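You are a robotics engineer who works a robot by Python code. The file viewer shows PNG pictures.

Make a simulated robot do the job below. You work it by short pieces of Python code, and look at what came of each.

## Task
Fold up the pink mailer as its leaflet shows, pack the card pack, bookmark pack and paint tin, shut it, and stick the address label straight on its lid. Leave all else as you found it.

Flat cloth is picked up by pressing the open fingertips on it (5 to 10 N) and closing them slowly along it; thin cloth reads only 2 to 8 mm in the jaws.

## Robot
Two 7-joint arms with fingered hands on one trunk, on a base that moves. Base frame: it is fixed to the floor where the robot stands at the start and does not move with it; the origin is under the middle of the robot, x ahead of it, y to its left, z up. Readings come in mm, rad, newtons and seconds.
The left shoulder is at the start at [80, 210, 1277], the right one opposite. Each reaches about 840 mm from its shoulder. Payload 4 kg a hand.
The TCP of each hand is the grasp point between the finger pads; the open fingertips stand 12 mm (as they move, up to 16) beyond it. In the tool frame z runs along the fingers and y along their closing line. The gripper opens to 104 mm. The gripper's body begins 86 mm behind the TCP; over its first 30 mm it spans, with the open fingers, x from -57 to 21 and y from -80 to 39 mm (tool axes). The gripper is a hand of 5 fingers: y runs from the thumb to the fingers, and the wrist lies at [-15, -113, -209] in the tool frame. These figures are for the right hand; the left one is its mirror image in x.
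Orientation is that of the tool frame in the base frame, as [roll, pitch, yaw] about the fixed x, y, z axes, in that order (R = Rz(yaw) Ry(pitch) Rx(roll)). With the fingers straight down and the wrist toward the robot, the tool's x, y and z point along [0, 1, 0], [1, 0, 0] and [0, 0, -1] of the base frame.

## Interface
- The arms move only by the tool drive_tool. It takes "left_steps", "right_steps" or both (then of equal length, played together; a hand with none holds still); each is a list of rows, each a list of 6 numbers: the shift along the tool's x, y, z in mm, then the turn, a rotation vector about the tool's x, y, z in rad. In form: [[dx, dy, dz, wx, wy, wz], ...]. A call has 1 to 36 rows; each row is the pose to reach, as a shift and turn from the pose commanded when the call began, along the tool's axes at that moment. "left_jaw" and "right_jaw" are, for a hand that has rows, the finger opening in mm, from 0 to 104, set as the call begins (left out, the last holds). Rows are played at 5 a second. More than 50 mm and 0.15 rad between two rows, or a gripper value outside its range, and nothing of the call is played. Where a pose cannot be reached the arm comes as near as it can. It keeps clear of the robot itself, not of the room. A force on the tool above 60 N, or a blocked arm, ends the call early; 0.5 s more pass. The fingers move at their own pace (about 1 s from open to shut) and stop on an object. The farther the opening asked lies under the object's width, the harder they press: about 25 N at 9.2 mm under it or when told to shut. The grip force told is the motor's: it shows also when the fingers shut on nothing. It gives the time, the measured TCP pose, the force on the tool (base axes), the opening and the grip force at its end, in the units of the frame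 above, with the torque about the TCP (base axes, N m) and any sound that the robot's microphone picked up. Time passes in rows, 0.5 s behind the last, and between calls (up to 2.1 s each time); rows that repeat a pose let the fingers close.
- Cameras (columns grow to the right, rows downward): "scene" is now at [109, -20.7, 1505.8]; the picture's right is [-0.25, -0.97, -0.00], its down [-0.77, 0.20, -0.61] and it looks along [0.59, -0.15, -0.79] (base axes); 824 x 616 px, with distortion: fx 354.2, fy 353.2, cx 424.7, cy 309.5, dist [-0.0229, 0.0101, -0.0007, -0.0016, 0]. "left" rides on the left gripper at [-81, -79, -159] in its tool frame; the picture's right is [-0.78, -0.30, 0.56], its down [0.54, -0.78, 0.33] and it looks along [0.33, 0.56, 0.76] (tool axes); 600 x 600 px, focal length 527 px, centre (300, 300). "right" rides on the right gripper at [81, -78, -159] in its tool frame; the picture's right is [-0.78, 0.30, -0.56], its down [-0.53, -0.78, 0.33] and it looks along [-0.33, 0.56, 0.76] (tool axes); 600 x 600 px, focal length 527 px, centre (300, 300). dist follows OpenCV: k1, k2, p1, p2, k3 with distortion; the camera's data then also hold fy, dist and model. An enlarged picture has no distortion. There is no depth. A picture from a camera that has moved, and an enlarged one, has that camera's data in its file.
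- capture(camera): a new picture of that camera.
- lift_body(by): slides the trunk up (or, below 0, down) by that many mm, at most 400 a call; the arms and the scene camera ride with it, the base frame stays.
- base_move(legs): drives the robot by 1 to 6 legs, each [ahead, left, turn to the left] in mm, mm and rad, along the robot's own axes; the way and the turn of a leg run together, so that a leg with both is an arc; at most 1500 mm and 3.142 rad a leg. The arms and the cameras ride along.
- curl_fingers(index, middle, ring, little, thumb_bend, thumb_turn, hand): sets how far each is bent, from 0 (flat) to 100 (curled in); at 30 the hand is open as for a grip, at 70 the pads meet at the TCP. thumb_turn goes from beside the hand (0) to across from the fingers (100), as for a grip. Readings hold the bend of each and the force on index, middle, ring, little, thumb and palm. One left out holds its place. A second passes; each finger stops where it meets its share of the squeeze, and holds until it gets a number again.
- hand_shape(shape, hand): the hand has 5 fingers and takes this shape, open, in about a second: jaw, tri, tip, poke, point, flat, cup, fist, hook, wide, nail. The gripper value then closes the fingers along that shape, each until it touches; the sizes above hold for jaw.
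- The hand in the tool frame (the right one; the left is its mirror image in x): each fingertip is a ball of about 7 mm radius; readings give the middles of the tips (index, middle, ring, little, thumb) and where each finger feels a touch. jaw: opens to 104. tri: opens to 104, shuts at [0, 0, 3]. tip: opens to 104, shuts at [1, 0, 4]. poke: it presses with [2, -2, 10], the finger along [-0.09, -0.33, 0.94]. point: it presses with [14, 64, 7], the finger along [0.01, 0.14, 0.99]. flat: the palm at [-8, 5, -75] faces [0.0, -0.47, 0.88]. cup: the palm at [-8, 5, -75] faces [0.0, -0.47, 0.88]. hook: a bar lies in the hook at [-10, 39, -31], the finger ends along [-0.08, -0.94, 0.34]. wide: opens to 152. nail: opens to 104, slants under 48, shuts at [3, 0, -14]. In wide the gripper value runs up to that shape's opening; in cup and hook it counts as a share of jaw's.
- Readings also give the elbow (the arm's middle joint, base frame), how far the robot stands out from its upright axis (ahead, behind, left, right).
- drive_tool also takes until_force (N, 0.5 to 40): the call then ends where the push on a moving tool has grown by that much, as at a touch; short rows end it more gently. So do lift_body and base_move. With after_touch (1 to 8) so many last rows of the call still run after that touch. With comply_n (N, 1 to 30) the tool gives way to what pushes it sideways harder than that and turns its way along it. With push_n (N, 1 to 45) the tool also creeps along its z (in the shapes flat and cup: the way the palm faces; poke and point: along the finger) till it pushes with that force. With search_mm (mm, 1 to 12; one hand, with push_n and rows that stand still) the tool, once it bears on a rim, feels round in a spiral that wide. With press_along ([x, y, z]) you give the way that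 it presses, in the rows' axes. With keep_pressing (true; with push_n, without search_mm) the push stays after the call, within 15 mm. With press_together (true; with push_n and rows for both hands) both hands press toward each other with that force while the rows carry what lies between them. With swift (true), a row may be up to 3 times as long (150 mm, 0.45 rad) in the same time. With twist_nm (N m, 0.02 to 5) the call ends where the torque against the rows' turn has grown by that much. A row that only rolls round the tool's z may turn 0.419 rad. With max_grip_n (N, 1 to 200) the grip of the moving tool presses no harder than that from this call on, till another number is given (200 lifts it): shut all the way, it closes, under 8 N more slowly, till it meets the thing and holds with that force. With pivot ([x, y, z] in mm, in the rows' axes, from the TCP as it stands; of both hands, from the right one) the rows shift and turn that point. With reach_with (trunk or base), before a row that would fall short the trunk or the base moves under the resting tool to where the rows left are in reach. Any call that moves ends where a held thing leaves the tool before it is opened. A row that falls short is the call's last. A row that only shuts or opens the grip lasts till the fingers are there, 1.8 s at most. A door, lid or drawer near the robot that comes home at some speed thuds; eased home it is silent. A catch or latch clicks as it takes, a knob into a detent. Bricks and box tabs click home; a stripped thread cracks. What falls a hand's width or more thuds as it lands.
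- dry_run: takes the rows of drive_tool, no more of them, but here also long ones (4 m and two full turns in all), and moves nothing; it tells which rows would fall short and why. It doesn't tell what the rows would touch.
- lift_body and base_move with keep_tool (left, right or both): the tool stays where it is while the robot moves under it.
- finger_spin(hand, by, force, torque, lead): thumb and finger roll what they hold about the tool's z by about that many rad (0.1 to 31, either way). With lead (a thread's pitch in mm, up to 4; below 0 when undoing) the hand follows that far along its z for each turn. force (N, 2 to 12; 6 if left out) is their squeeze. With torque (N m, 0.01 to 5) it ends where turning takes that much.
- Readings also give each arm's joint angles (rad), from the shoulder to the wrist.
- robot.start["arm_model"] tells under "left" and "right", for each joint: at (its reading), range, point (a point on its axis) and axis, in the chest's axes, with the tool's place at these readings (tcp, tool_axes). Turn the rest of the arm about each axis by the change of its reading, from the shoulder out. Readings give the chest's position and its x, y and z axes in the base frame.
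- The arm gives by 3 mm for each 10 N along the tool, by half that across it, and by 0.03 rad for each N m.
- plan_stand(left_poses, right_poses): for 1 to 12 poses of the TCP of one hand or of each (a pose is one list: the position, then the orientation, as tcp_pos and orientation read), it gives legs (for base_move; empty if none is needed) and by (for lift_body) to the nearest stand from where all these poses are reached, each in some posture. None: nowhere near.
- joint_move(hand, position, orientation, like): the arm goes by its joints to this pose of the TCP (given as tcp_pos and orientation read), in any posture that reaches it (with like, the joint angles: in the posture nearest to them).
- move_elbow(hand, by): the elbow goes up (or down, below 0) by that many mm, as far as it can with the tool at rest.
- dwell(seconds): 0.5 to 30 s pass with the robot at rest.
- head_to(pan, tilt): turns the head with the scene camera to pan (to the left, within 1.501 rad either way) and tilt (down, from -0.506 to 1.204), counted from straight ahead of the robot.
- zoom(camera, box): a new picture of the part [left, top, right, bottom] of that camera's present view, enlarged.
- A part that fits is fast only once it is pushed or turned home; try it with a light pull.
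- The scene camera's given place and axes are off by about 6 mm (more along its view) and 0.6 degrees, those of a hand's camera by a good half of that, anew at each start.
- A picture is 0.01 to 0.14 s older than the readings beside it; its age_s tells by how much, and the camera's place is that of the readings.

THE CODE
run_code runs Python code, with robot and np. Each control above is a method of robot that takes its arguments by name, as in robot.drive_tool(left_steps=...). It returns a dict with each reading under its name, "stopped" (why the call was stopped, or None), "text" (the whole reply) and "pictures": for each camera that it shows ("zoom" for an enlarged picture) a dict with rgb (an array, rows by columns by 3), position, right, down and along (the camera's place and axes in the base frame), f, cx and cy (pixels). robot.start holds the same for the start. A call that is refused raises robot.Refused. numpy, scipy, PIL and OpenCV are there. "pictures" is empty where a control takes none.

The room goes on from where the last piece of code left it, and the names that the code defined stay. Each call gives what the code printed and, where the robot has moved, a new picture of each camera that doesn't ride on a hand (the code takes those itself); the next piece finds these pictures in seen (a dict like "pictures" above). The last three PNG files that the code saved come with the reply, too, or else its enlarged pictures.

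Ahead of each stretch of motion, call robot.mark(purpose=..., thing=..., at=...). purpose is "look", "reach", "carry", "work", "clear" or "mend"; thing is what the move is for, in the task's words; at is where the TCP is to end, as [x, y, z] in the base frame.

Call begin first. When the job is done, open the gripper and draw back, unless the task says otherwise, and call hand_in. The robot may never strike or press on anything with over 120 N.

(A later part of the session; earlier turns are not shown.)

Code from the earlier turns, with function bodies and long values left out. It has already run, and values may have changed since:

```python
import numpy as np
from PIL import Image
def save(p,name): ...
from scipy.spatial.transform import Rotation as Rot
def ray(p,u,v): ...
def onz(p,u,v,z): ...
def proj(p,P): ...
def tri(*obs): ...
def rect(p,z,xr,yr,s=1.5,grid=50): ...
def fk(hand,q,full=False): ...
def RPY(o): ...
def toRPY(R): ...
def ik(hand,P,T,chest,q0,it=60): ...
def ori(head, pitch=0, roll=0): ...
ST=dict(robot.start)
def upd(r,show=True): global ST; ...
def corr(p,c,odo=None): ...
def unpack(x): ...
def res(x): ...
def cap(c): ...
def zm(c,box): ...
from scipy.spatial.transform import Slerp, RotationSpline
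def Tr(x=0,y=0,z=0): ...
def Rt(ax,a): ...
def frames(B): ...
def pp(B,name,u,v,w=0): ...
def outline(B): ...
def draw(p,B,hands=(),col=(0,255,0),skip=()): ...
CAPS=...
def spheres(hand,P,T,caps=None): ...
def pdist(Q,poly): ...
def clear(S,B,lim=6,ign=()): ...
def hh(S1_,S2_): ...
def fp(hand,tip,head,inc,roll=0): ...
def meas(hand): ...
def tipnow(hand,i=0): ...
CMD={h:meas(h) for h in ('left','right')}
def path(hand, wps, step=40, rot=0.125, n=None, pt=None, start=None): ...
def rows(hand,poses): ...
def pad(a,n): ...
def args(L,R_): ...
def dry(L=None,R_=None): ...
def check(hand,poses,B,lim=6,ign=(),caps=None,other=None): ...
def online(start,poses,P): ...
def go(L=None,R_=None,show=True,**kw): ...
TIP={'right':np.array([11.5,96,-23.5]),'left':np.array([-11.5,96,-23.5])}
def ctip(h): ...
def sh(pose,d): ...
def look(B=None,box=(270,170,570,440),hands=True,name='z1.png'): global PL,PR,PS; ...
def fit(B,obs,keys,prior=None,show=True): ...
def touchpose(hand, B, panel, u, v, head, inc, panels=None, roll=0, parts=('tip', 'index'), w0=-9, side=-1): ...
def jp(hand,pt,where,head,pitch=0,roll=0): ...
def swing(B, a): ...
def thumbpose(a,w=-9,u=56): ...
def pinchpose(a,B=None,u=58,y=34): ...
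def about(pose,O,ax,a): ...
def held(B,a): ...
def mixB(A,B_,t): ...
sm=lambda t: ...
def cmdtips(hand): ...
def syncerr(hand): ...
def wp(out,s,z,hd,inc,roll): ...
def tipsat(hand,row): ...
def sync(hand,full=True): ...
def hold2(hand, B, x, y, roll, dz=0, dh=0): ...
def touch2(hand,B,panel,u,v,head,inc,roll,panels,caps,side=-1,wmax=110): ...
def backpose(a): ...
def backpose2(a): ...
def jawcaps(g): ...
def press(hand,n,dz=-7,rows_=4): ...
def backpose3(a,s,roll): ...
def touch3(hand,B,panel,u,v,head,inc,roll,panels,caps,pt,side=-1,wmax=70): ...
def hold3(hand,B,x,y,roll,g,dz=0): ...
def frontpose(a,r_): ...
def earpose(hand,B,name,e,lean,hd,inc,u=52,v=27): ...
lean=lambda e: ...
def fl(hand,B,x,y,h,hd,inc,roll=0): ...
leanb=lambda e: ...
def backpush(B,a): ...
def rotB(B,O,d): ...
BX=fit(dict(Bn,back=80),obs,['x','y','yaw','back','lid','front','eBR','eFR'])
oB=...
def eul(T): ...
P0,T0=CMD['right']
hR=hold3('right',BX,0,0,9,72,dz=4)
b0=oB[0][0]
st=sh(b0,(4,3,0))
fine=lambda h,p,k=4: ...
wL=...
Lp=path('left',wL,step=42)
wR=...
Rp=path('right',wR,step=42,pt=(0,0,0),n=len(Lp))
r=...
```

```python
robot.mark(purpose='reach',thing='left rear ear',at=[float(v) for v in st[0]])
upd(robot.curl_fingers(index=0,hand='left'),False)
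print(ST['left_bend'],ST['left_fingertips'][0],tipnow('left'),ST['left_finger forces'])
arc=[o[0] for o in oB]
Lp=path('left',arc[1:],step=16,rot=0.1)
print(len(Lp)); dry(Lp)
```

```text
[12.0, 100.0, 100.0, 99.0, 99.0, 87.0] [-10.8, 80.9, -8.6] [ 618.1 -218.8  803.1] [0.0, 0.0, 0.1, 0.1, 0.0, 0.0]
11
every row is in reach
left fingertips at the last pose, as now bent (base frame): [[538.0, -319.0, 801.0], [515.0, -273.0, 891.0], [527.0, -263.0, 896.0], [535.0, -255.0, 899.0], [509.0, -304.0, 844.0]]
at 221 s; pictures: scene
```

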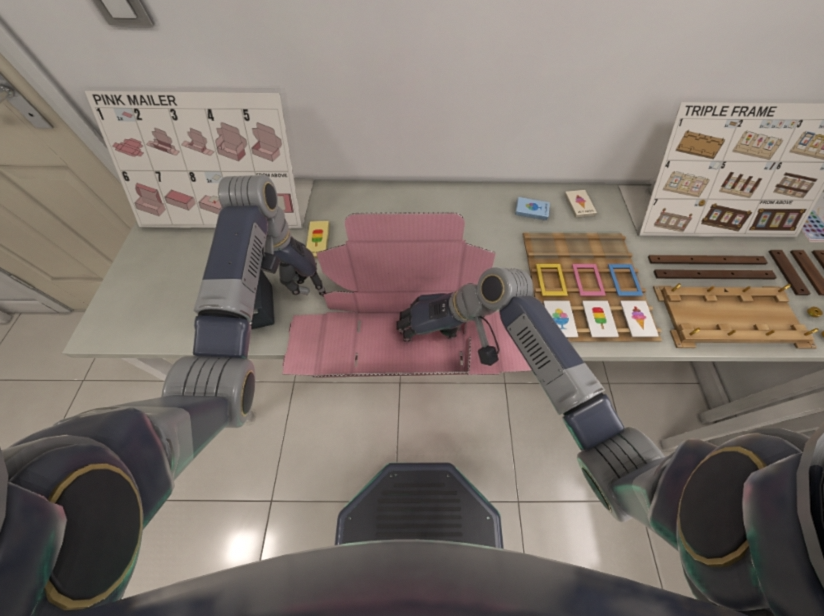

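```python
r=go([sh(b0,(2,1,0))],None,max_grip_n=200)
print(ST['left_bend'],ST['left_fingertips'][0])
if ST['left_bend'][0]>3:
    upd(robot.curl_fingers(index=0,hand='left'),False)
    print(ST['left_bend'],ST['left_fingertips'][0],tipnow('left'),ST['left_finger forces'])
```

```text
t 221.8 stopped: None
left [603.3, -152.2, 839.6] [-2.549, -0.001, 0.334] F [0.2, -0.7, 0.5] gap 43.1 ff [0.1, 0.0, 0.1, 0.1, 0.1, 0.0]
right [520.4, -450.2, 793.0] [3.126, 0.162, -3.124] F [-1.6, 0.8, 19.4] gap 70.7 ff [5.4, 0.0, 0.0, 0.0, 14.0, 0.0]
  > right_still pressing with: 20
  > right_touch: [[8.5, 47.5, 11.3], -, -, -, [2.0, -50.1, 11.2]]
  > left joints allow a turn about the tool's z of: [0.873, -3.142]
  left tip [ 618.5 -230.7  802.3] err 1.2 q [0.31, 0.67, -0.35, 1.09, 0.27, -1.71, -1.23]
[7.0, 100.0, 100.0, 99.0, 99.0, 87.0] [-11.4, 86.5, -13.3]
[0.0, 100.0, 100.0, 99.0, 99.0, 87.0] [-11.8, 97.4, -24.9] [ 623.4 -246.   805.5] [0.0, 0.0, 0.0, 0.0, 0.0, 0.0]
at 223 s; pictures: scene
```

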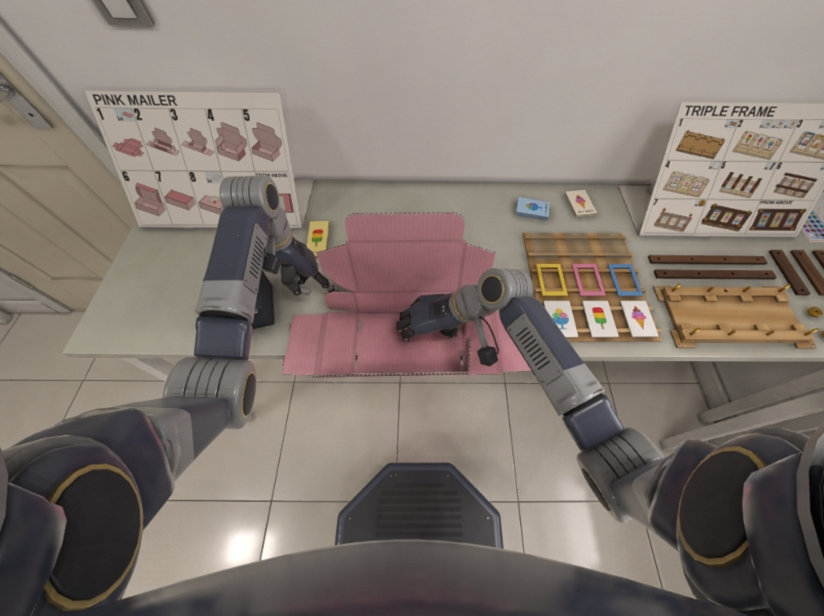

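```python
Lp=path('left',arc[1:],step=16,rot=0.1)
robot.mark(purpose='work',thing='left rear ear: fold in',at=[float(v) for v in Lp[-1][0]])
r=go(Lp,None)
look(oB[-1][2],(310,190,520,400))
```

```text
t 226.3 stopped: None
left [488.6, -263.8, 837.9] [-2.546, 0.001, 0.854] F [-0.9, 0.9, 0.0] gap 49.7 ff [0.7, 0.1, 0.0, 0.1, 0.0, 0.0]
right [520.7, -450.2, 792.8] [3.127, 0.164, -3.124] F [-2.2, 0.3, 18.5] gap 69.3 ff [5.6, 0.0, 0.0, 0.0, 13.2, 0.0]
  > left_touch: [[-2.9, 103.0, -22.3], -, -, -, -]
  > right_still pressing with: 20
  > right_touch: [[9.1, 47.9, 11.8], -, -, -, [3.0, -50.1, 9.6]]
  > left joints allow a turn about the tool's z of: [1.92, -2.793]
  left tip [ 553.5 -329.7  803.8] err 1.5 q [0.15, 0.32, -0.36, 1.57, 0.14, -1.83, -0.48]
at 227 s; pictures: scene, z1.png, z2.png
```

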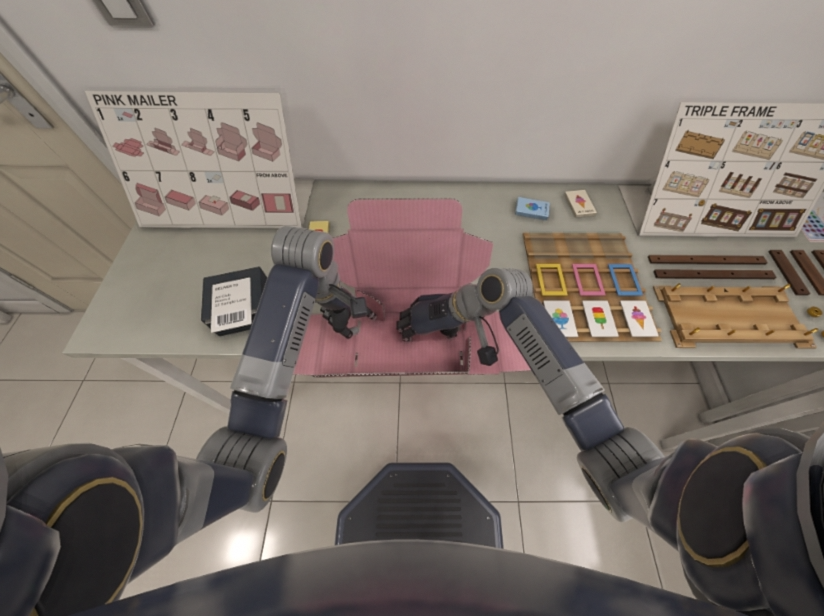

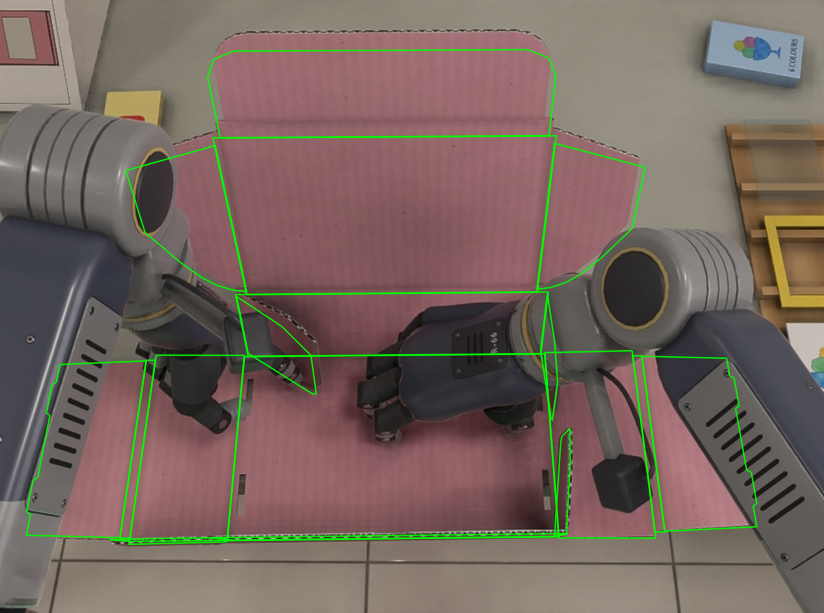

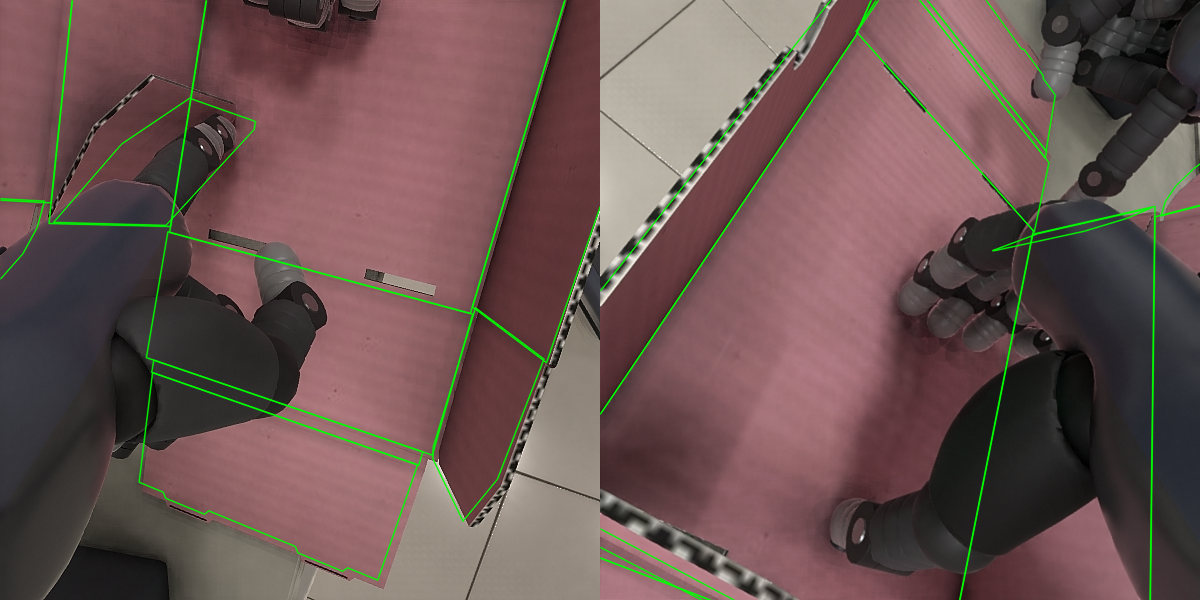

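```python
upd(robot.dwell(seconds=8))
PL=cap('left'); PS=zm('scene',(310,190,520,400))
im=Image.fromarray(PL['rgb']).resize((1200,1200),Image.LANCZOS); im.save('z2.png'); save(PS,'z1.png')
```

```text
t 236.8 stopped: None
left [488.6, -263.8, 837.8] [-2.545, 0.0, 0.851] F [-1.2, 1.1, -0.3] gap 58.1 ff [0.7, 0.0, 0.1, 0.0, 0.1, 0.1]
right [520.7, -450.2, 792.8] [3.127, 0.164, -3.124] F [-1.8, 0.7, 18.2] gap 69.3 ff [5.4, 0.1, 0.0, 0.0, 13.3, 0.0]
  > left_mean force: [-0.36, 0.35, 0.12]
  > left_touch: [[0.1, 110.6, -35.2], -, -, -, -]
  > right_mean force: [-1.71, 0.67, 18.69]
  > right_still pressing with: 20
  > right_touch: [[9.5, 46.7, 11.1], -, -, -, [2.1, -49.6, 10.3]]
at 237 s; pictures: scene, z2.png, z1.png
```

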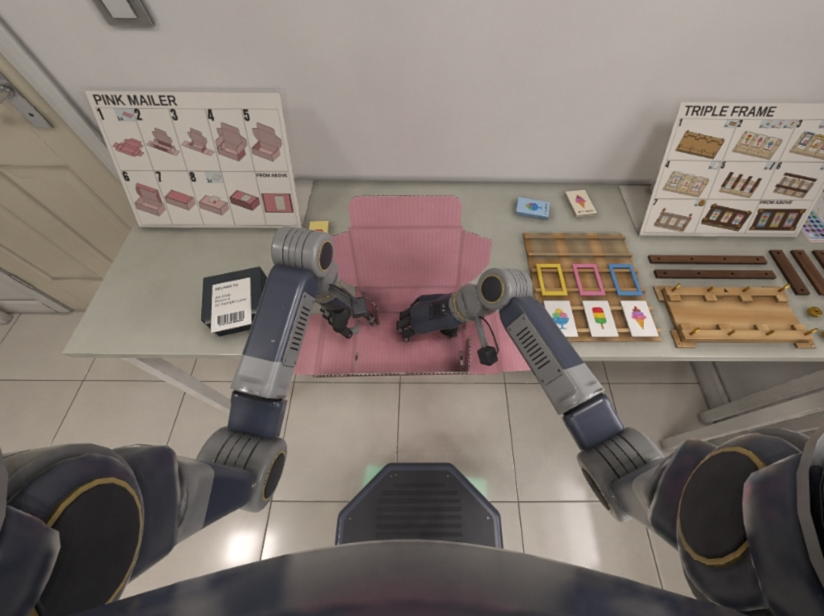

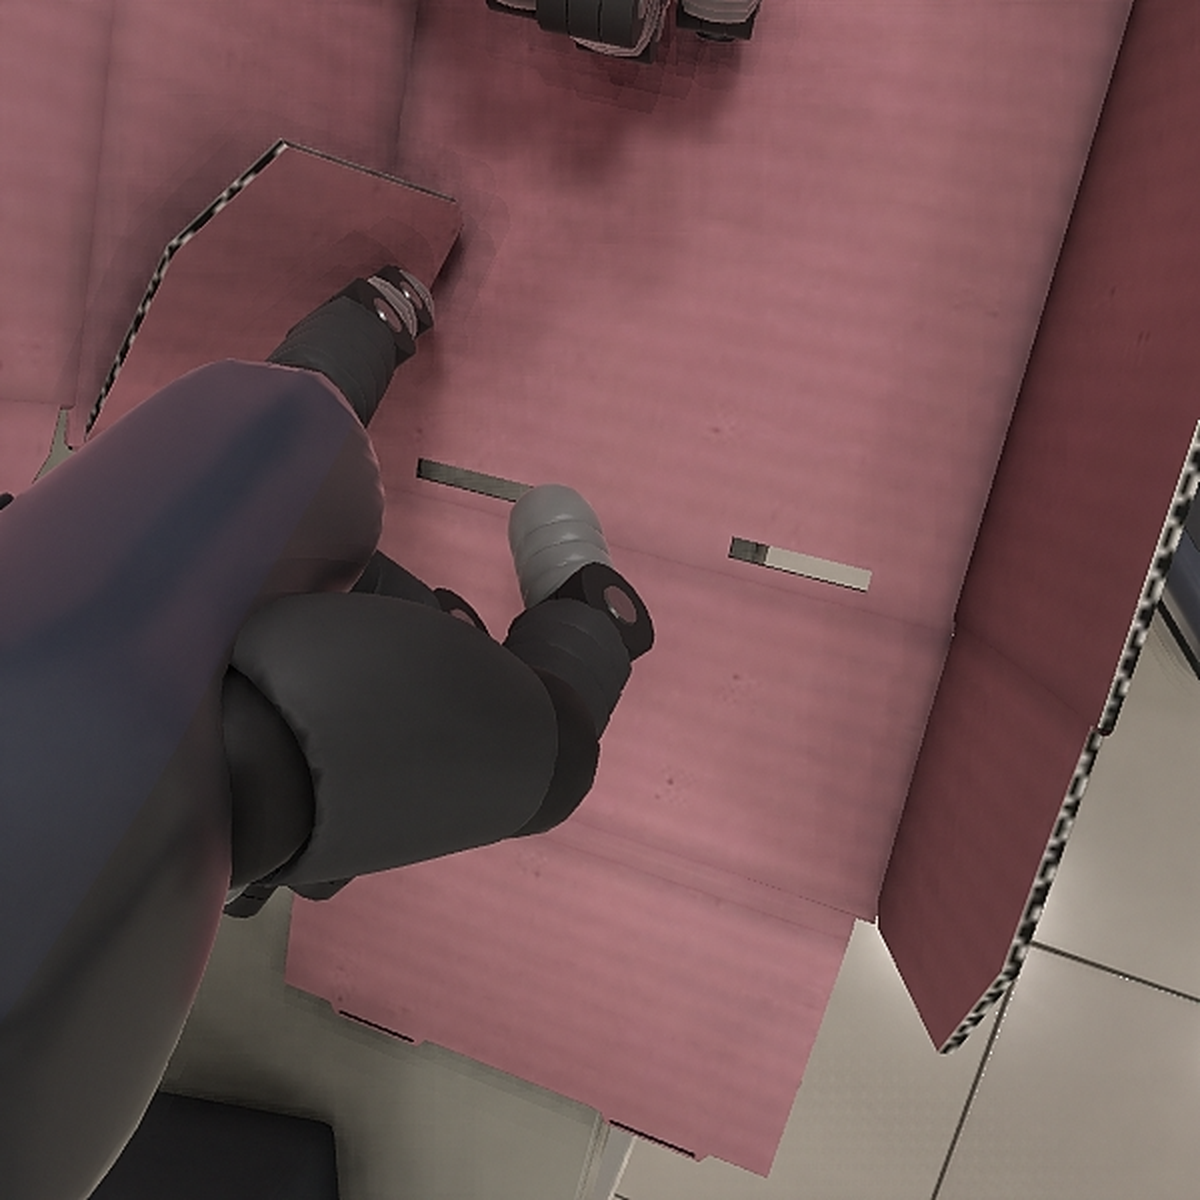

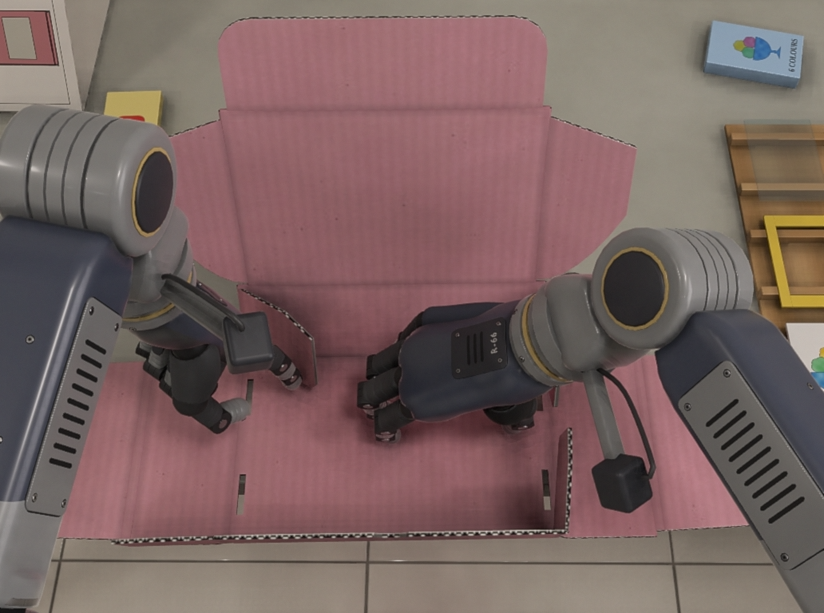

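```python
print(ST['left_bend'],ST['left_fingertips'],tipnow('left'))
obs=[(PL,'eBL',70,50,282/2,142/2),(PL,'eBL',70,7,456/2,201/2),(PL,'eBL',44,63,168/2,247/2),
(PL,'eFL',70,50,945/2,1052/2),(PL,'eFL',44,63,1012/2,975/2),(PL,'eFL',0,66,1098/2,729/2),(PL,'front',68,-113,1107/2,733/2),
(PL,'inL',65.5,68.5,768/2,1176/2),(PL,'inL',65.5,-68.5,286/2,982/2),(PL,'outL',68,76,876/2,922/2),
(PS,'lid',145,105,221,109),(PS,'lid',145,-105,551,106),(PS,'wingR',59.5,119,636,147),(PS,'back',68,113,238,285),(PS,'eBL',70,50,314,341),(PS,'eBL',70,7,316,383),
(PS,'eFR',70,50,570,429),(PS,'eFL',70,50,112,541),(PS,'front',68,113,568,534)]
B1=fit(dict(BX,eBL=140,back=72),obs,['x','y','yaw','back','lid','eBL','front','eFL','eFR','outL'],prior={'x':3,'y':3,'yaw':2})
Image.fromarray(draw(PS,B1)).save('z1.png'); Image.fromarray(draw(PL,B1)).save('z2.png')
```

```text
[0.0, 100.0, 100.0, 99.0, 99.0, 87.0] [[-3.7, 102.4, -34.2], [9.9, -7.6, -56.6], [25.1, -9.2, -62.8], [36.7, -10.2, -66.0], [-17.7, 31.1, -27.9]] [ 564.3 -335.1  808.6]
{'x': 511.3, 'y': -410.9, 'yaw': 1.1, 'back': 64.6, 'lid': 9.3, 'eBL': 148.4, 'front': 73.8, 'eFL': -0.6, 'eFR': 83.9, 'outL': 1.5} res [2.1 3.9 1.7 0.7 1.7 1.  0.7 0.3 1.6 1.3 0.8 0.8 3.7 0.5 7.  4.3 1.3 2.7 0.5]
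at 237 s; pictures: z1.png, z2.png
```

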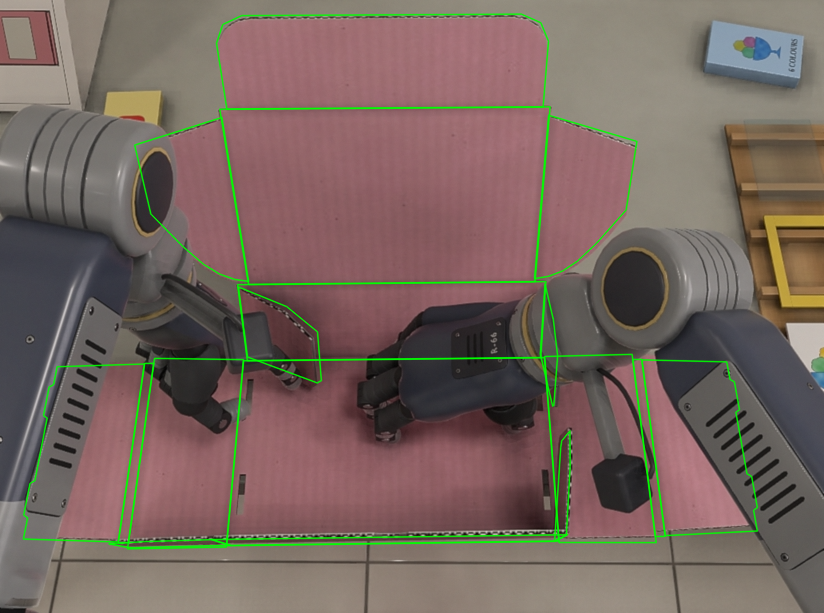

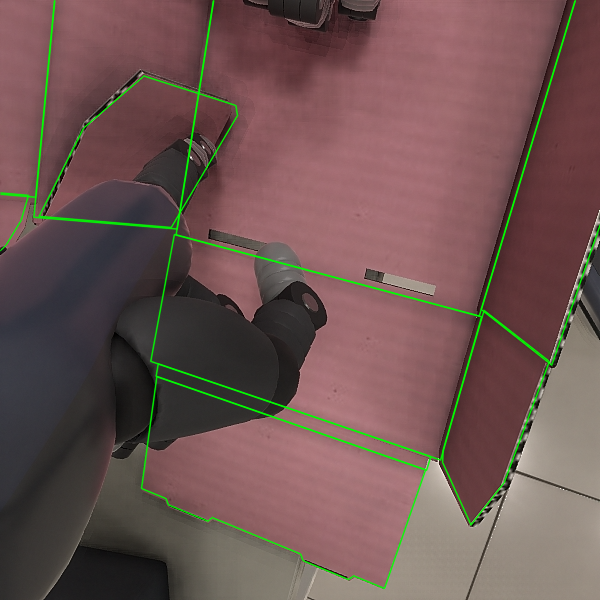

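```python
B1=fit(dict(BX,eBL=140,back=72),obs,['back','lid','eBL','front','eFL','eFR','outL'])
BX=dict(B1,eBL=88,eFL=0,outL=1,x=514)
TP=np.array([11.8,96.5,-24.5])
def bpush(B,a,hd=-74,inc=42): return touch3('left',dict(B,back=a),'back',22,98,B['yaw']+hd,inc,0,['back','eBL'],CAPS['long'],TP)
for a in (62,70,80,88,93):
    p,w=bpush(BX,a); B2=dict(BX,back=a,lid=5)
    print(a,np.round(p[0]+p[1]@TIP['left']),w,clear(spheres('left',*p),B2,lim=14), clear(spheres('right',*meas('right'),jawcaps(70)),B2,lim=14,ign=[('tip','floor'),('tip','table'),('ttip','floor'),('ttip','table'),('fing','floor')]))
```

```text
{'back': 68.1, 'lid': 6.4, 'eBL': 148.5, 'front': 70.5, 'eFL': -1.4, 'eFR': 84.3, 'outL': 2.2} res [2.3 2.6 1.4 1.5 2.3 1.4 1.  3.8 5.7 3.  0.9 0.7 4.  1.1 6.7 5.5 0.5 2.6 1.3]
62 [ 616. -311.  792.] ('index', 'back', [37.0, 116.0]) {('tip', 'back'): 9.4, ('index', 'back'): -0.0, ('tip', 'eBL'): 12.4, ('index', 'eBL'): 0.6, ('palm', 'wingL'): 9.8, ('tip', 'table'): 3.2, ('index', 'table'): 12.3} {('fing', 'table'): 12.6}
70 [ 613. -311.  797.] ('index', 'back', [38.0, 116.0]) {('tip', 'back'): 8.0, ('index', 'back'): -0.0, ('tip', 'eBL'): 11.1, ('index', 'eBL'): 0.6, ('palm', 'wingL'): 9.6, ('tip', 'table'): 8.0} {('fing', 'table'): 12.6}
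80 [ 607. -311.  802.] ('index', 'back', [40.0, 116.0]) {('tip', 'back'): 5.9, ('index', 'back'): -0.0, ('tip', 'eBL'): 9.4, ('index', 'eBL'): 0.6, ('palm', 'wingL'): 6.2, ('tip', 'table'): 12.9} {('fing', 'table'): 12.6}
88 [ 601. -311.  804.] ('index', 'back', [41.0, 116.0]) {('tip', 'back'): 4.2, ('index', 'back'): -0.0, ('tip', 'eBL'): 8.0, ('index', 'eBL'): 0.6, ('index', 'wingL'): 13.3, ('palm', 'wingL'): 4.6} {('fing', 'table'): 12.6}
93 [ 598. -312.  806.] ('index', 'back', [41.0, 116.0]) {('tip', 'back'): 3.1, ('index', 'back'): 0.0, ('tip', 'eBL'): 7.1, ('index', 'eBL'): 0.6, ('index', 'wingL'): 13.0, ('palm', 'wingL'): 5.0} {('fing', 'table'): 12.6}
at 237 s; pictures: none, as the robot has not moved
```

```python
def bpush(B,a,hd=-78,inc=38,u=24,v=100): return touch3('left',dict(B,back=a),'back',u,v,B['yaw']+hd,inc,0,['back','eBL'],CAPS['long'],TP)
for hd,inc in ((-78,38),(-78,34),(-82,40),(-70,36)):
  print(hd,inc)
  for a in (62,80,93):
    p,w=bpush(BX,a,hd,inc); B2=dict(BX,back=a,lid=5)
    print('  ',a,np.round(p[0]+p[1]@TIP['left']),w,clear(spheres('left',*p),B2,lim=14,ign=[('tip','back'),('index','back'),('tip','eBL'),('index','eBL')]))
```

```text
-78 38
   62 [ 614. -309.  796.] ('index', 'back', [35.0, 114.0]) {('tip', 'table'): 6.6}
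   80 [ 605. -309.  804.] ('index', 'back', [37.0, 114.0]) {('palm', 'wingL'): 13.3}
   93 [ 597. -310.  808.] ('index', 'back', [38.0, 114.0]) {('palm', 'wingL'): 13.3}
-78 34
   62 [ 613. -309.  796.] ('index', 'back', [34.0, 115.0]) {('thumb', 'outL'): 8.4, ('thumb', 'spL'): 8.6, ('thumb', 'inL'): 9.6, ('tip', 'table'): 6.8, ('thumb', 'table'): 11.5}
   80 [ 605. -309.  804.] ('index', 'back', [36.0, 115.0]) {}
   93 [ 597. -310.  808.] ('index', 'back', [36.0, 115.0]) {}
-82 40
   62 [ 613. -309.  796.] ('index', 'back', [36.0, 114.0]) {('palm', 'wingL'): 10.1, ('tip', 'table'): 7.0}
   80 [ 604. -309.  804.] ('index', 'back', [37.0, 114.0]) {('palm', 'wingL'): 9.8}
   93 [ 596. -310.  808.] ('index', 'back', [38.0, 114.0]) {('palm', 'wingL'): 12.5}
-70 36
   62 [ 616. -309.  795.] ('index', 'back', [36.0, 120.0]) {('thumb', 'outL'): 10.3, ('thumb', 'spL'): 10.6, ('thumb', 'inL'): 12.8, ('tip', 'table'): 5.6, ('index', 'table'): 13.9, ('thumb', 'table'): 13.4}
   80 [ 607. -309.  804.] ('index', 'back', [36.0, 114.0]) {}
   93 [ 599. -310.  808.] ('index', 'back', [37.0, 114.0]) {('palm', 'wingL'): 13.1}
at 237 s; pictures: none, as the robot has not moved
```

```python
p62=bpush(BX,62)[0]
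wL=[arc[8],arc[6],arc[4],fl('left',BX,70,158,30,-70,52),fl('left',BX,112,142,26,-76,42),sh(p62,(3,4,3))]
Lp=path('left',wL,step=30)
F_=fine('left',Lp)
check('left',F_[len(F_)//3:],dict(BX,back=69,lid=5),lim=14)
print(len(Lp))
robot.mark(purpose='reach',thing='back wall of the mailer',at=[float(v) for v in Lp[-1][0]])
r=go(Lp,None)
print(ST['left_fingertips'][0])
look(dict(BX,back=72,lid=5),(310,190,520,400))
```

```text
left 22 rows; near: {('index', 'back'): (6.8, 21), ('index', 'eBL'): (7.4, 21), ('tip', 'table'): (9.6, 21), ('tip', 'back'): (11.4, 21), ('tip', 'eBL'): (12.3, 21)} 
8
t 239.5 stopped: None
left [608.5, -206.8, 790.9] [-2.967, 0.0, 0.225] F [0.2, 0.3, 0.4] gap 50.7 ff [0.0, 0.0, 0.0, 0.0, 0.0, 0.1]
right [520.8, -450.3, 792.8] [3.127, 0.164, -3.124] F [-2.1, 0.7, 19.7] gap 69.1 ff [6.5, 0.1, 0.1, 0.0, 13.7, 0.0]
  > right_still pressing with: 20
  > right_touch: [[10.1, 47.7, 11.6], -, -, -, [3.1, -49.9, 10.2]]
  > left joints allow a turn about the tool's z of: [1.047, -3.665]
  left tip [ 618.7 -306.2  798.7] err 2.7 q [0.32, 0.58, -0.22, 1.0, 0.59, -1.53, -1.49]
[-12.2, 96.3, -24.9]
at 240 s; pictures: scene, z1.png, z2.png
```

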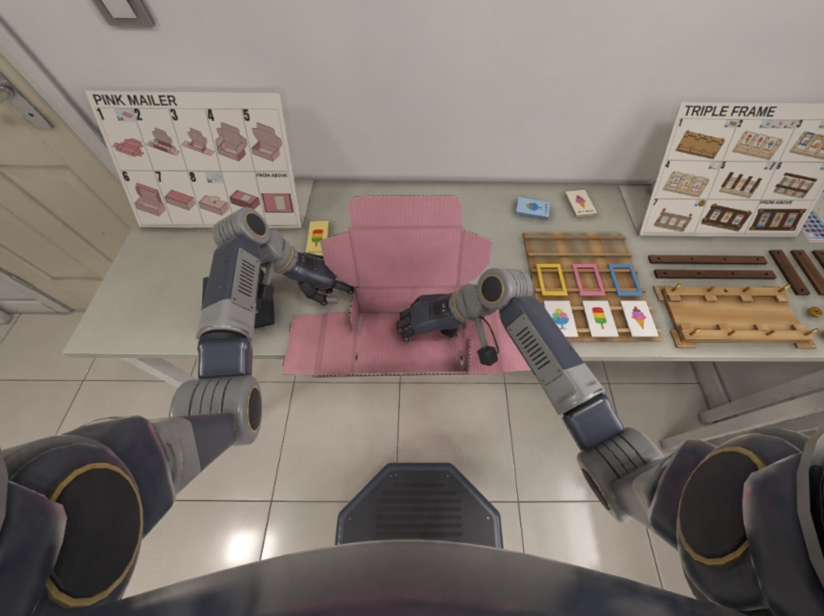

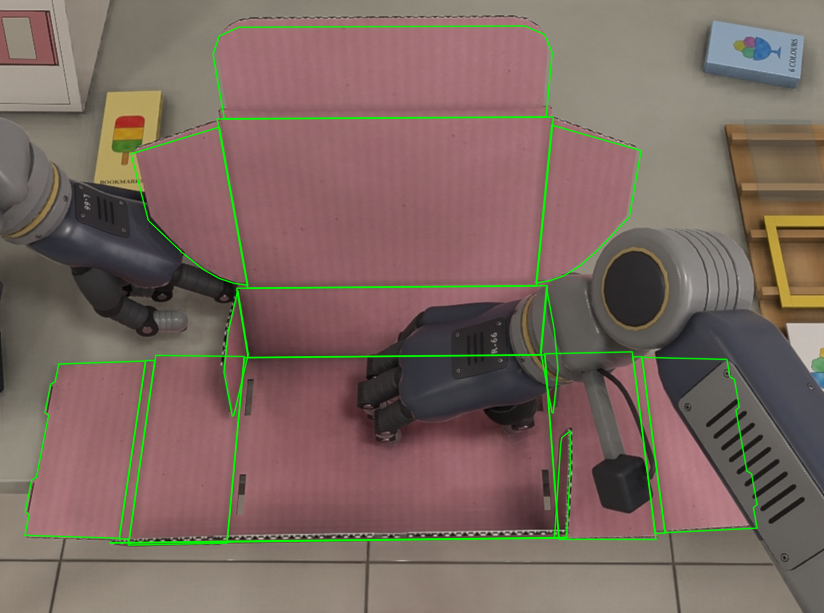

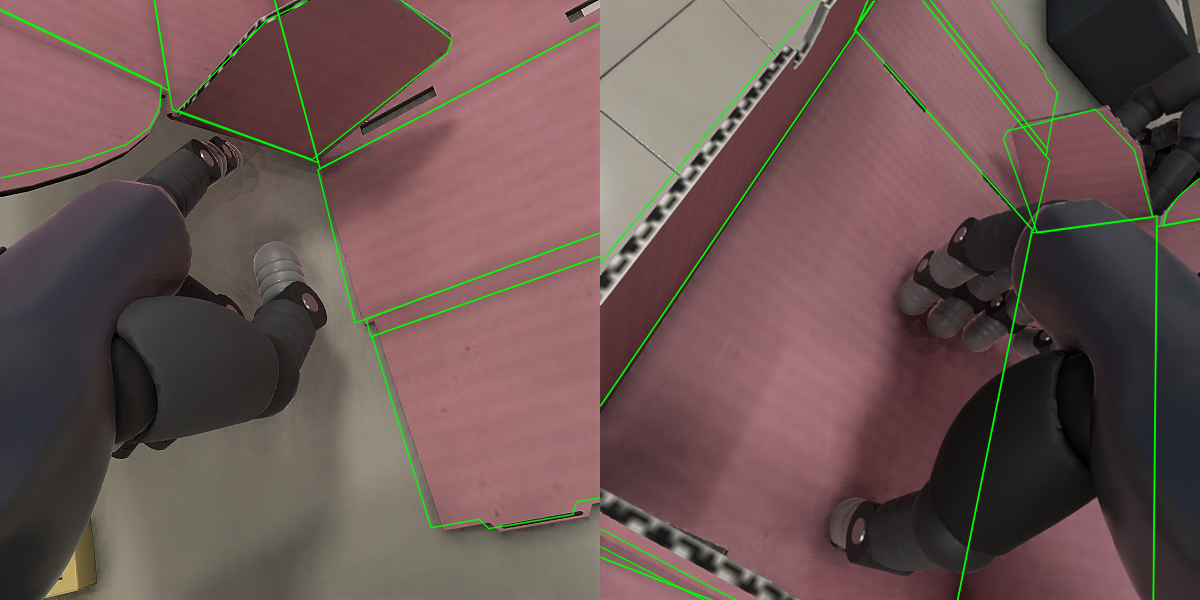

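```python
wL=[bpush(BX,a)[0] for a in (70,78,86,92,96)]
Lp=path('left',wL,step=6,n=6)
robot.mark(purpose='work',thing='back wall: stand upright',at=[float(v) for v in Lp[-1][0]])
r=go(Lp,None)
look(dict(BX,back=93,lid=3,eBL=86),(310,190,520,400))
```

```text
t 241.2 stopped: None
left [583.0, -208.6, 800.7] [-2.965, -0.001, 0.228] F [-0.9, 0.3, -1.0] gap 52.5 ff [0.4, 0.1, 0.1, 0.0, 0.1, 0.1]
right [520.9, -450.3, 792.8] [3.125, 0.161, -3.124] F [-2.2, 2.1, 19.0] gap 69.1 ff [5.7, 0.1, 0.1, 0.0, 14.4, 0.0]
  > left_touch: [[-19.5, 79.0, -40.3], -, -, -, -]
  > right_still pressing with: 20
  > right_touch: [[10.1, 47.2, 11.6], -, -, -, [2.6, -50.0, 10.9]]
  > left joints allow a turn about the tool's z of: [1.745, -4.189]
  left tip [ 594.3 -309.9  810. ] err 1.8 q [0.35, 0.5, -0.22, 1.15, 0.57, -1.6, -1.47]
at 241 s; pictures: scene, z1.png, z2.png
```

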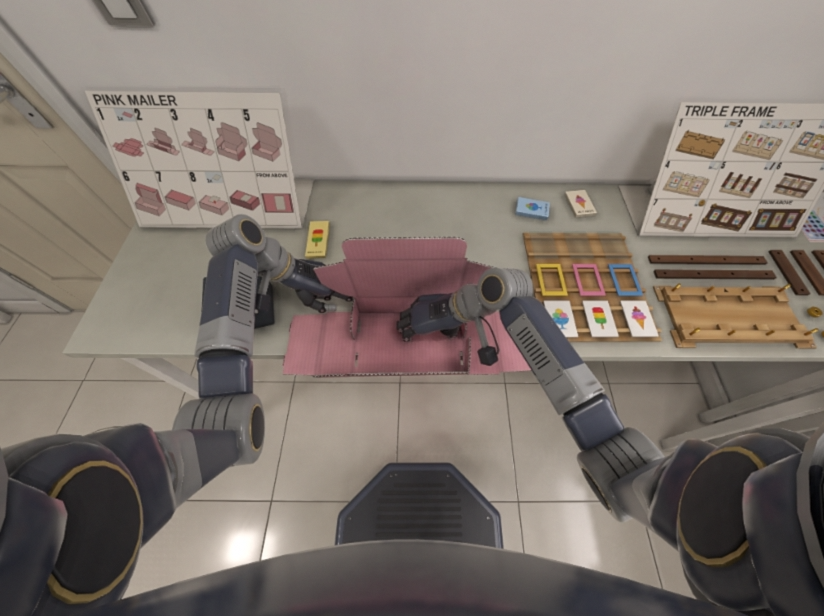

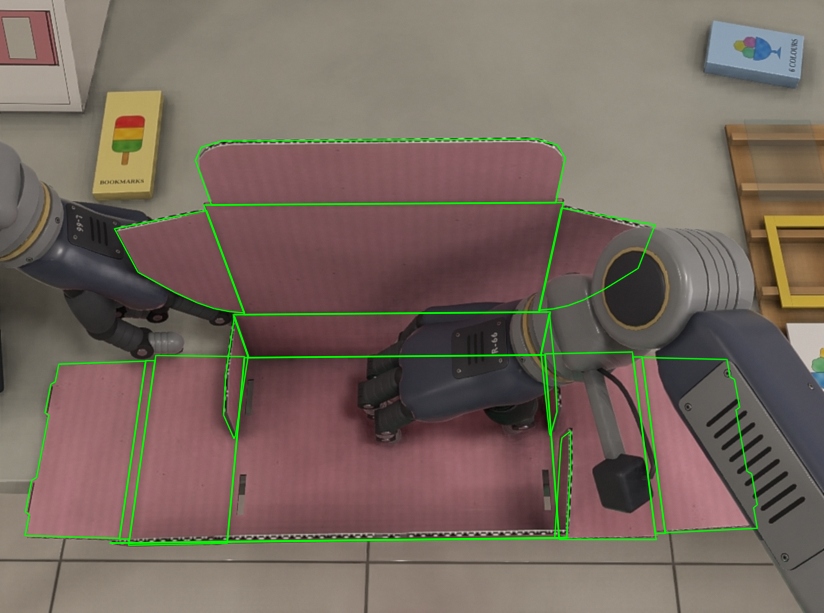

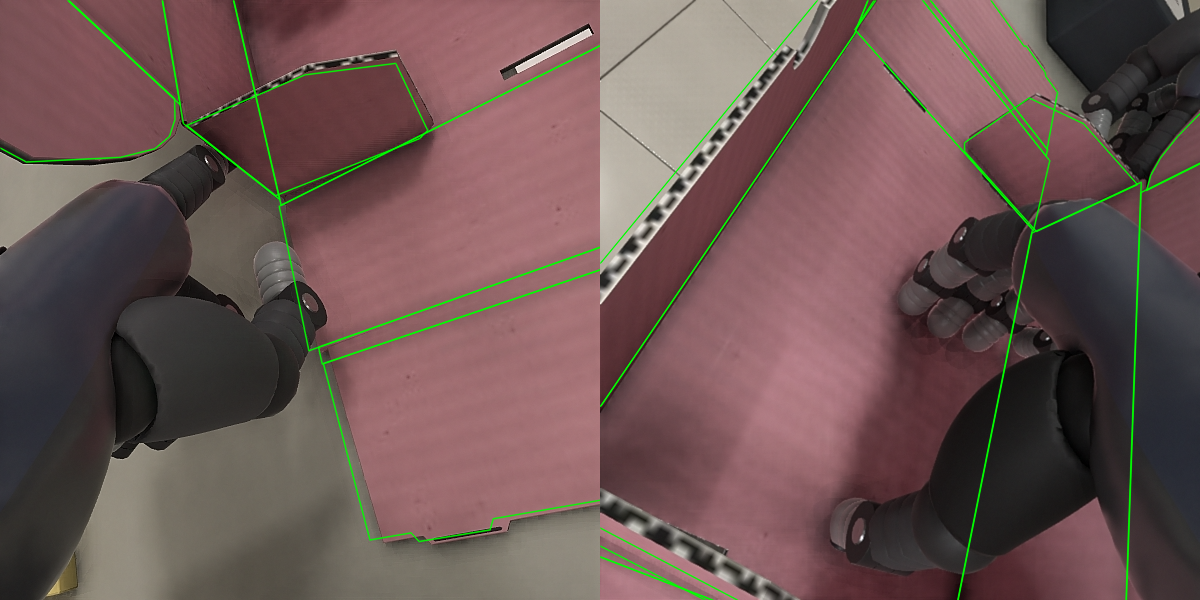

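```python
names=[k for k,v in globals().items() if isinstance(v,list) and len(v)>3 and isinstance(v[0],tuple) and not k.startswith('_')]
print(names)
def hi(T):
    y=T[:,1]; return int(np.round(np.degrees(np.arctan2(y[1],y[0])))),int(np.round(28-np.degrees(np.arcsin(y[2]))))
for k in names:
    v=globals()[k]
    try:
        if len(v[0])==3 and isinstance(v[0][2],dict):
            print(k,[(hi(o[0][1]),o[1],round(o[2]['eFR']),round(o[2]['front'])) for o in v])
    except Exception as e: pass
```

```text
['keys', 'BODY', 'Lp', 'Rp', 'obs', 'Rq', 'Lq', 'Rin', 'back', 'Rb_', 'Re', 'oF', 'ign', 'oB', 'wR', 'wL', 'arc', 'F_']
oF [((82, 64), ('index', 'eFR', [57.0, 38.0]), 48, 72), ((83, 64), ('index', 'eFR', [57.0, 36.0]), 62, 72), ((85, 64), ('tip', 'eFR', [53.0, 21.0]), 78, 71), ((87, 64), ('tip', 'eFR', [53.0, 18.0]), 94, 71), ((88, 64), ('tip', 'eFR', [52.0, 18.0]), 110, 70), ((90, 64), ('tip', 'eFR', [52.0, 18.0]), 124, 70), ((91, 64), ('tip', 'eFR', [52.0, 18.0]), 134, 70), ((92, 64), ('tip', 'eFR', [52.0, 18.0]), 142, 69)]
oB [((-71, 62), ('index', 'eBL', [67.0, 51.0]), 84, 72), ((-71, 62), ('index', 'eBL', [69.0, 51.0]), 84, 72), ((-69, 62), ('index', 'eBL', [61.0, 39.0]), 84, 72), ((-67, 62), ('index', 'eBL', [58.0, 39.0]), 84, 72), ((-62, 62), ('tip', 'eBL', [54.0, 23.0]), 84, 72), ((-58, 62), ('tip', 'eBL', [53.0, 19.0]), 84, 72), ((-53, 62), ('tip', 'eBL', [53.0, 16.0]), 84, 72), ((-49, 62), ('tip', 'eBL', [53.0, 14.0]), 84, 72), ((-45, 62), ('tip', 'eBL', [53.0, 14.0]), 84, 72), ((-43, 62), ('tip', 'eBL', [53.0, 14.0]), 84, 72), ((-41, 62), ('tip', 'eBL', [53.0, 14.0]), 84, 72)]
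at 241 s; pictures: none, as the robot has not moved
```

```python
BX=dict(BX,back=86,lid=3,eBL=86,front=72)
Ef=[-16,0,20,40,58,76,94,110,124,134,140]
leanf=lambda e:np.interp(e,[0,20,70,110,140],[0,5,5,0,-1])
oFL=[earpose('left',BX,'eFL',e,leanf(e),np.interp(e,[0,60,140],[-74,-83,-93]),64,u=52,v=np.interp(e,[0,50,95],[26,24,16])) for e in Ef]
Rn=spheres('right',*meas('right'),jawcaps(70))
for e,o in zip(Ef,oFL):
    S=spheres('left',*o[0]); print(e,np.round(o[0][0]+o[0][1]@TIP['left']),o[1],hh(S,Rn),{k:v for k,v in clear(S,o[2],lim=12).items() if k[1]!='eFL' or k[0] not in('tip','index')})
arcF=[o[0] for o in oFL]
wL=[fl('left',BX,92,135,30,-78,40),fl('left',BX,70,185,52,-78,52),fl('left',BX,-20,215,62,-76,60),fl('left',BX,-92,205,45,-74,64),arcF[0]]
Lp=path('left',wL,step=42)
check('left',fine('left',Lp)[2:],BX,lim=14)
La=path('left',arcF[1:],step=16,rot=0.1,start=arcF[0])
print(len(Lp),len(La)); dry(Lp+La)
```

```text
-16 [ 397. -256.  797.] ('index', 'eFL', [63.0, 56.0]) (170, 'tip', 'fing') {}
0 [ 413. -248.  803.] ('index', 'eFL', [65.0, 56.0]) (167, 'tip', 'fing') {}
20 [ 439. -247.  809.] ('index', 'eFL', [57.0, 37.0]) (155, 'tip', 'fing') {}
40 [ 457. -254.  813.] ('index', 'eFL', [57.0, 36.0]) (142, 'tip', 'fing') {}
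58 [ 471. -265.  814.] ('index', 'eFL', [56.0, 35.0]) (127, 'tip', 'fing') {}
76 [ 480. -279.  813.] ('tip', 'eFL', [52.0, 19.0]) (111, 'tip', 'fing') {}
94 [ 484. -295.  813.] ('tip', 'eFL', [52.0, 16.0]) (95, 'tip', 'fing') {}
110 [ 482. -310.  814.] ('tip', 'eFL', [52.0, 15.0]) (81, 'tip', 'fing') {}
124 [ 478. -322.  813.] ('tip', 'eFL', [52.0, 15.0]) (71, 'tip', 'fing') {}
134 [ 474. -330.  812.] ('tip', 'eFL', [51.0, 15.0]) (66, 'tip', 'fing') {}
140 [ 471. -334.  811.] ('tip', 'eFL', [51.0, 15.0]) (63, 'tip', 'fing') {}
left 34 rows; near: {('tip', 'back'): (13.4, 0), ('tip', 'eBL'): (13.7, 0), ('mid', 'printer'): (8.9, 9), ('ring', 'printer'): (7.7, 7), ('lit', 'printer'): (12.2, 6), ('thumb', 'printer'): (10.0, 11), ('tip', 'eFL'): (12.0, 28), ('index', 'eFL'): (10.1, 29)} 
9 10
every row is in reach
left fingertips at the last pose, as now bent (base frame): [[471.0, -336.0, 812.0], [495.0, -269.0, 899.0], [510.0, -272.0, 904.0], [522.0, -273.0, 907.0], [466.0, -282.0, 852.0]]
at 241 s; pictures: scene
```

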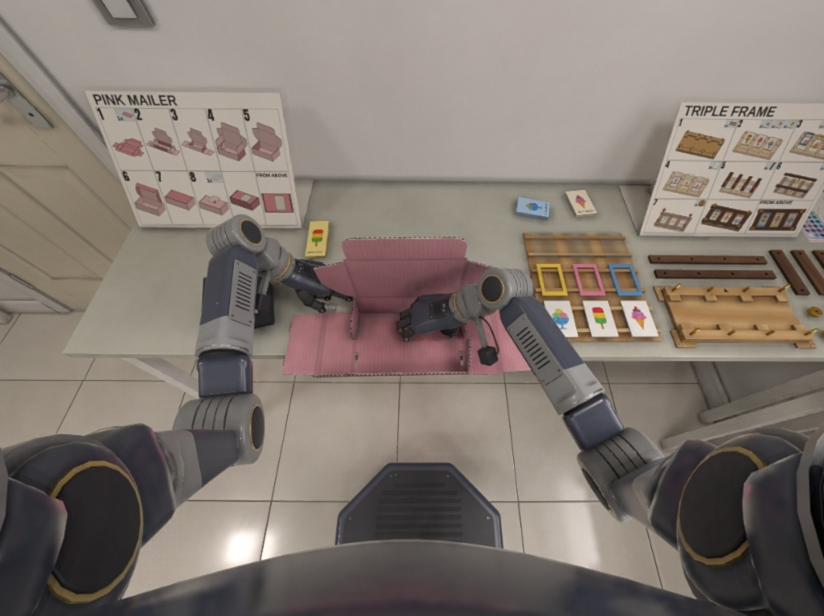

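```python
wL=[fl('left',BX,94,132,32,-78,41),fl('left',BX,70,176,62,-78,54),fl('left',BX,-20,205,72,-76,61),fl('left',BX,-98,207,48,-74,64),arcF[0]]
Lp=path('left',wL,step=42)
check('left',fine('left',Lp)[2:],BX,lim=14)
robot.mark(purpose='reach',thing='left front ear',at=[float(v) for v in arcF[0][0]])
r=go(Lp,None,show=False)
print(r['stopped'],tipnow('left'))
if not r['stopped']:
    robot.mark(purpose='work',thing='left front ear: fold in',at=[float(v) for v in La[-1][0]])
    r=go(La,None)
    print(ST['left_fingertips'][0])
look(oFL[-1][2],(310,190,520,400))
```

```text
left 34 rows; near: {} 
None [ 396.8 -258.5  799.9]
t 246.2 stopped: None
left [485.8, -242.3, 848.2] [-2.511, 0.004, -0.035] F [0.4, -0.2, 0.0] gap 50.6 ff [0.5, 0.0, 0.0, 0.1, 0.0, 0.0]
right [520.9, -450.4, 792.8] [3.125, 0.161, -3.124] F [-2.0, 0.3, 20.6] gap 69.1 ff [6.2, 0.0, 0.0, 0.0, 14.3, 0.0]
  > left_touch: [[-11.7, 99.7, -31.3], -, -, -, -]
  > right_still pressing with: 20
  > right_touch: [[10.6, 47.1, 10.8], -, -, -, [3.6, -50.0, 10.4]]
  > left joints allow a turn about the tool's z of: [2.618, -1.396]
  left tip [ 476.1 -334.5  811.9] err 0.4 q [0.67, 0.47, -1.12, 1.65, 0.45, -1.84, -1.08]
[-6.3, 96.1, -25.2]
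at 247 s; pictures: scene, z1.png, z2.png
```

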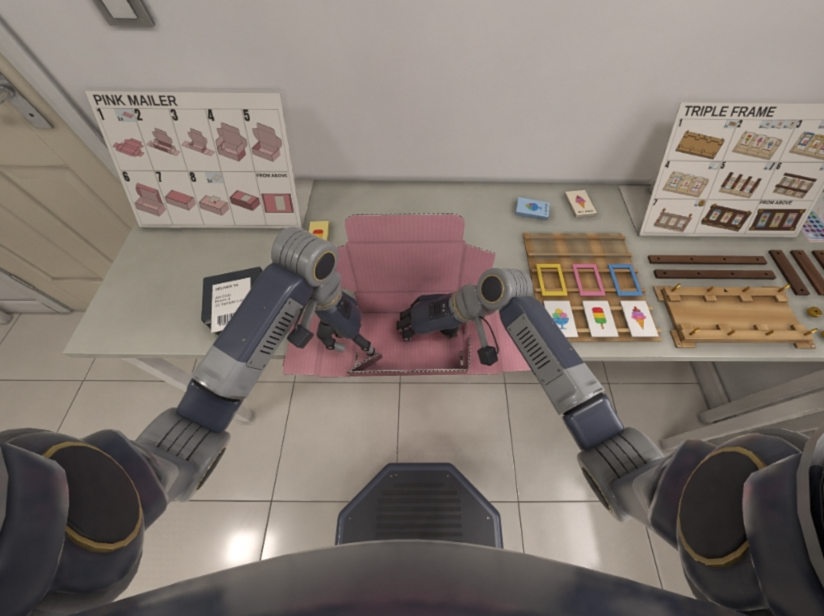

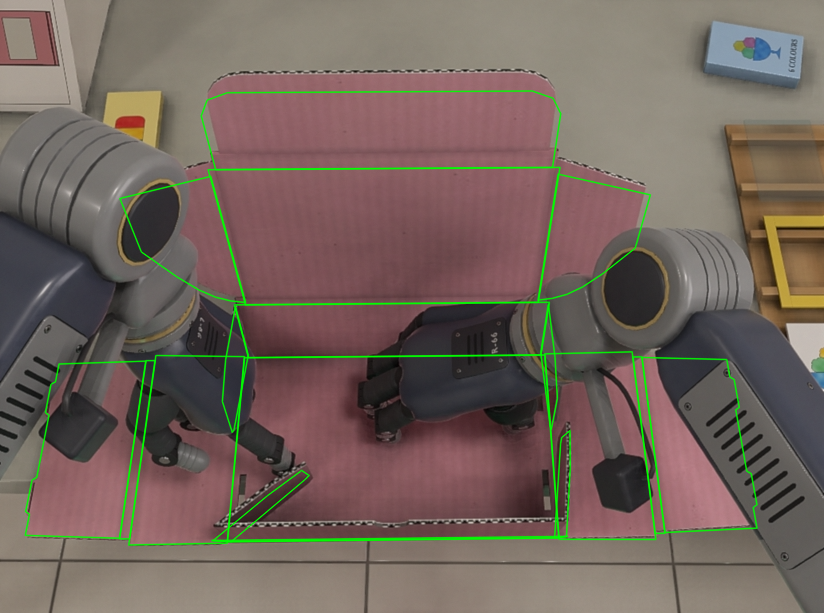

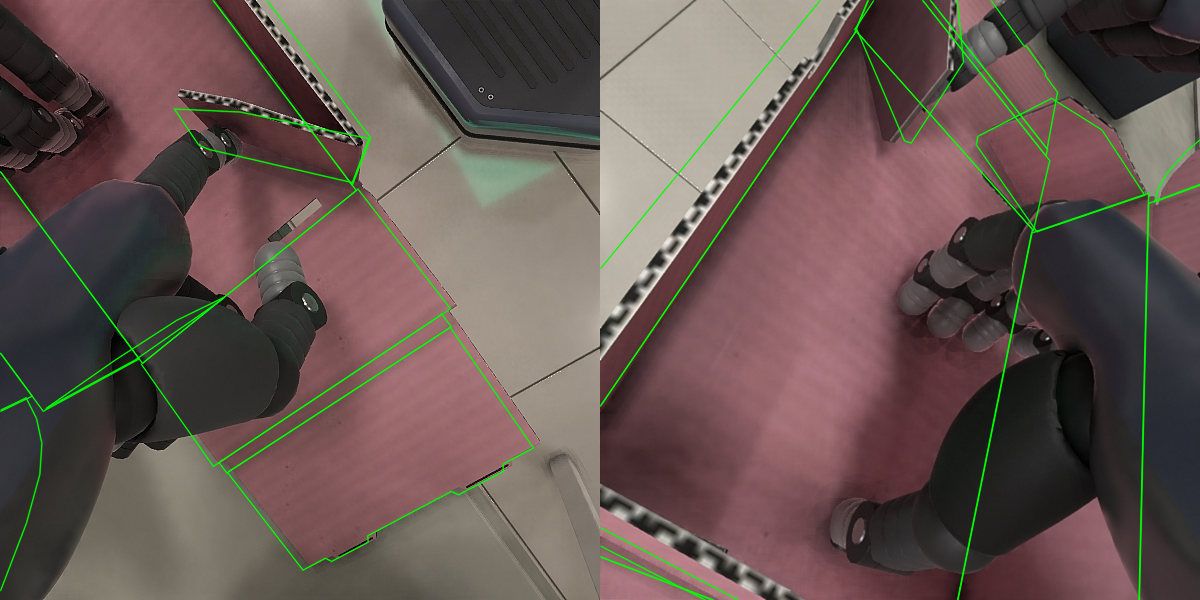

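```python
import time
upd(robot.dwell(seconds=7))
print(ST['left_fingertips'][0])
BX=dict(BX,back=82,front=81,eFL=138)
look(BX,(310,190,520,400))
```

```text
t 253.5 stopped: None
left [485.9, -242.2, 848.4] [-2.511, 0.004, -0.035] F [0.7, 0.2, 0.4] gap 47.9 ff [0.6, 0.0, 0.0, 0.1, 0.1, 0.0]
right [520.9, -450.4, 792.8] [3.125, 0.161, -3.124] F [-2.8, 1.0, 20.0] gap 69.1 ff [6.1, 0.0, 0.0, 0.0, 14.5, 0.0]
  > left_mean force: [0.45, 0.32, 0.04]
  > left_touch: [[-15.4, 101.2, -20.0], -, -, -, -]
  > right_mean force: [-2.24, 0.64, 20.33]
  > right_still pressing with: 20
  > right_touch: [[9.2, 46.5, 10.8], -, -, -, [3.0, -50.3, 9.8]]
[-12.0, 92.8, -20.4]
at 254 s; pictures: scene, z1.png, z2.png
```

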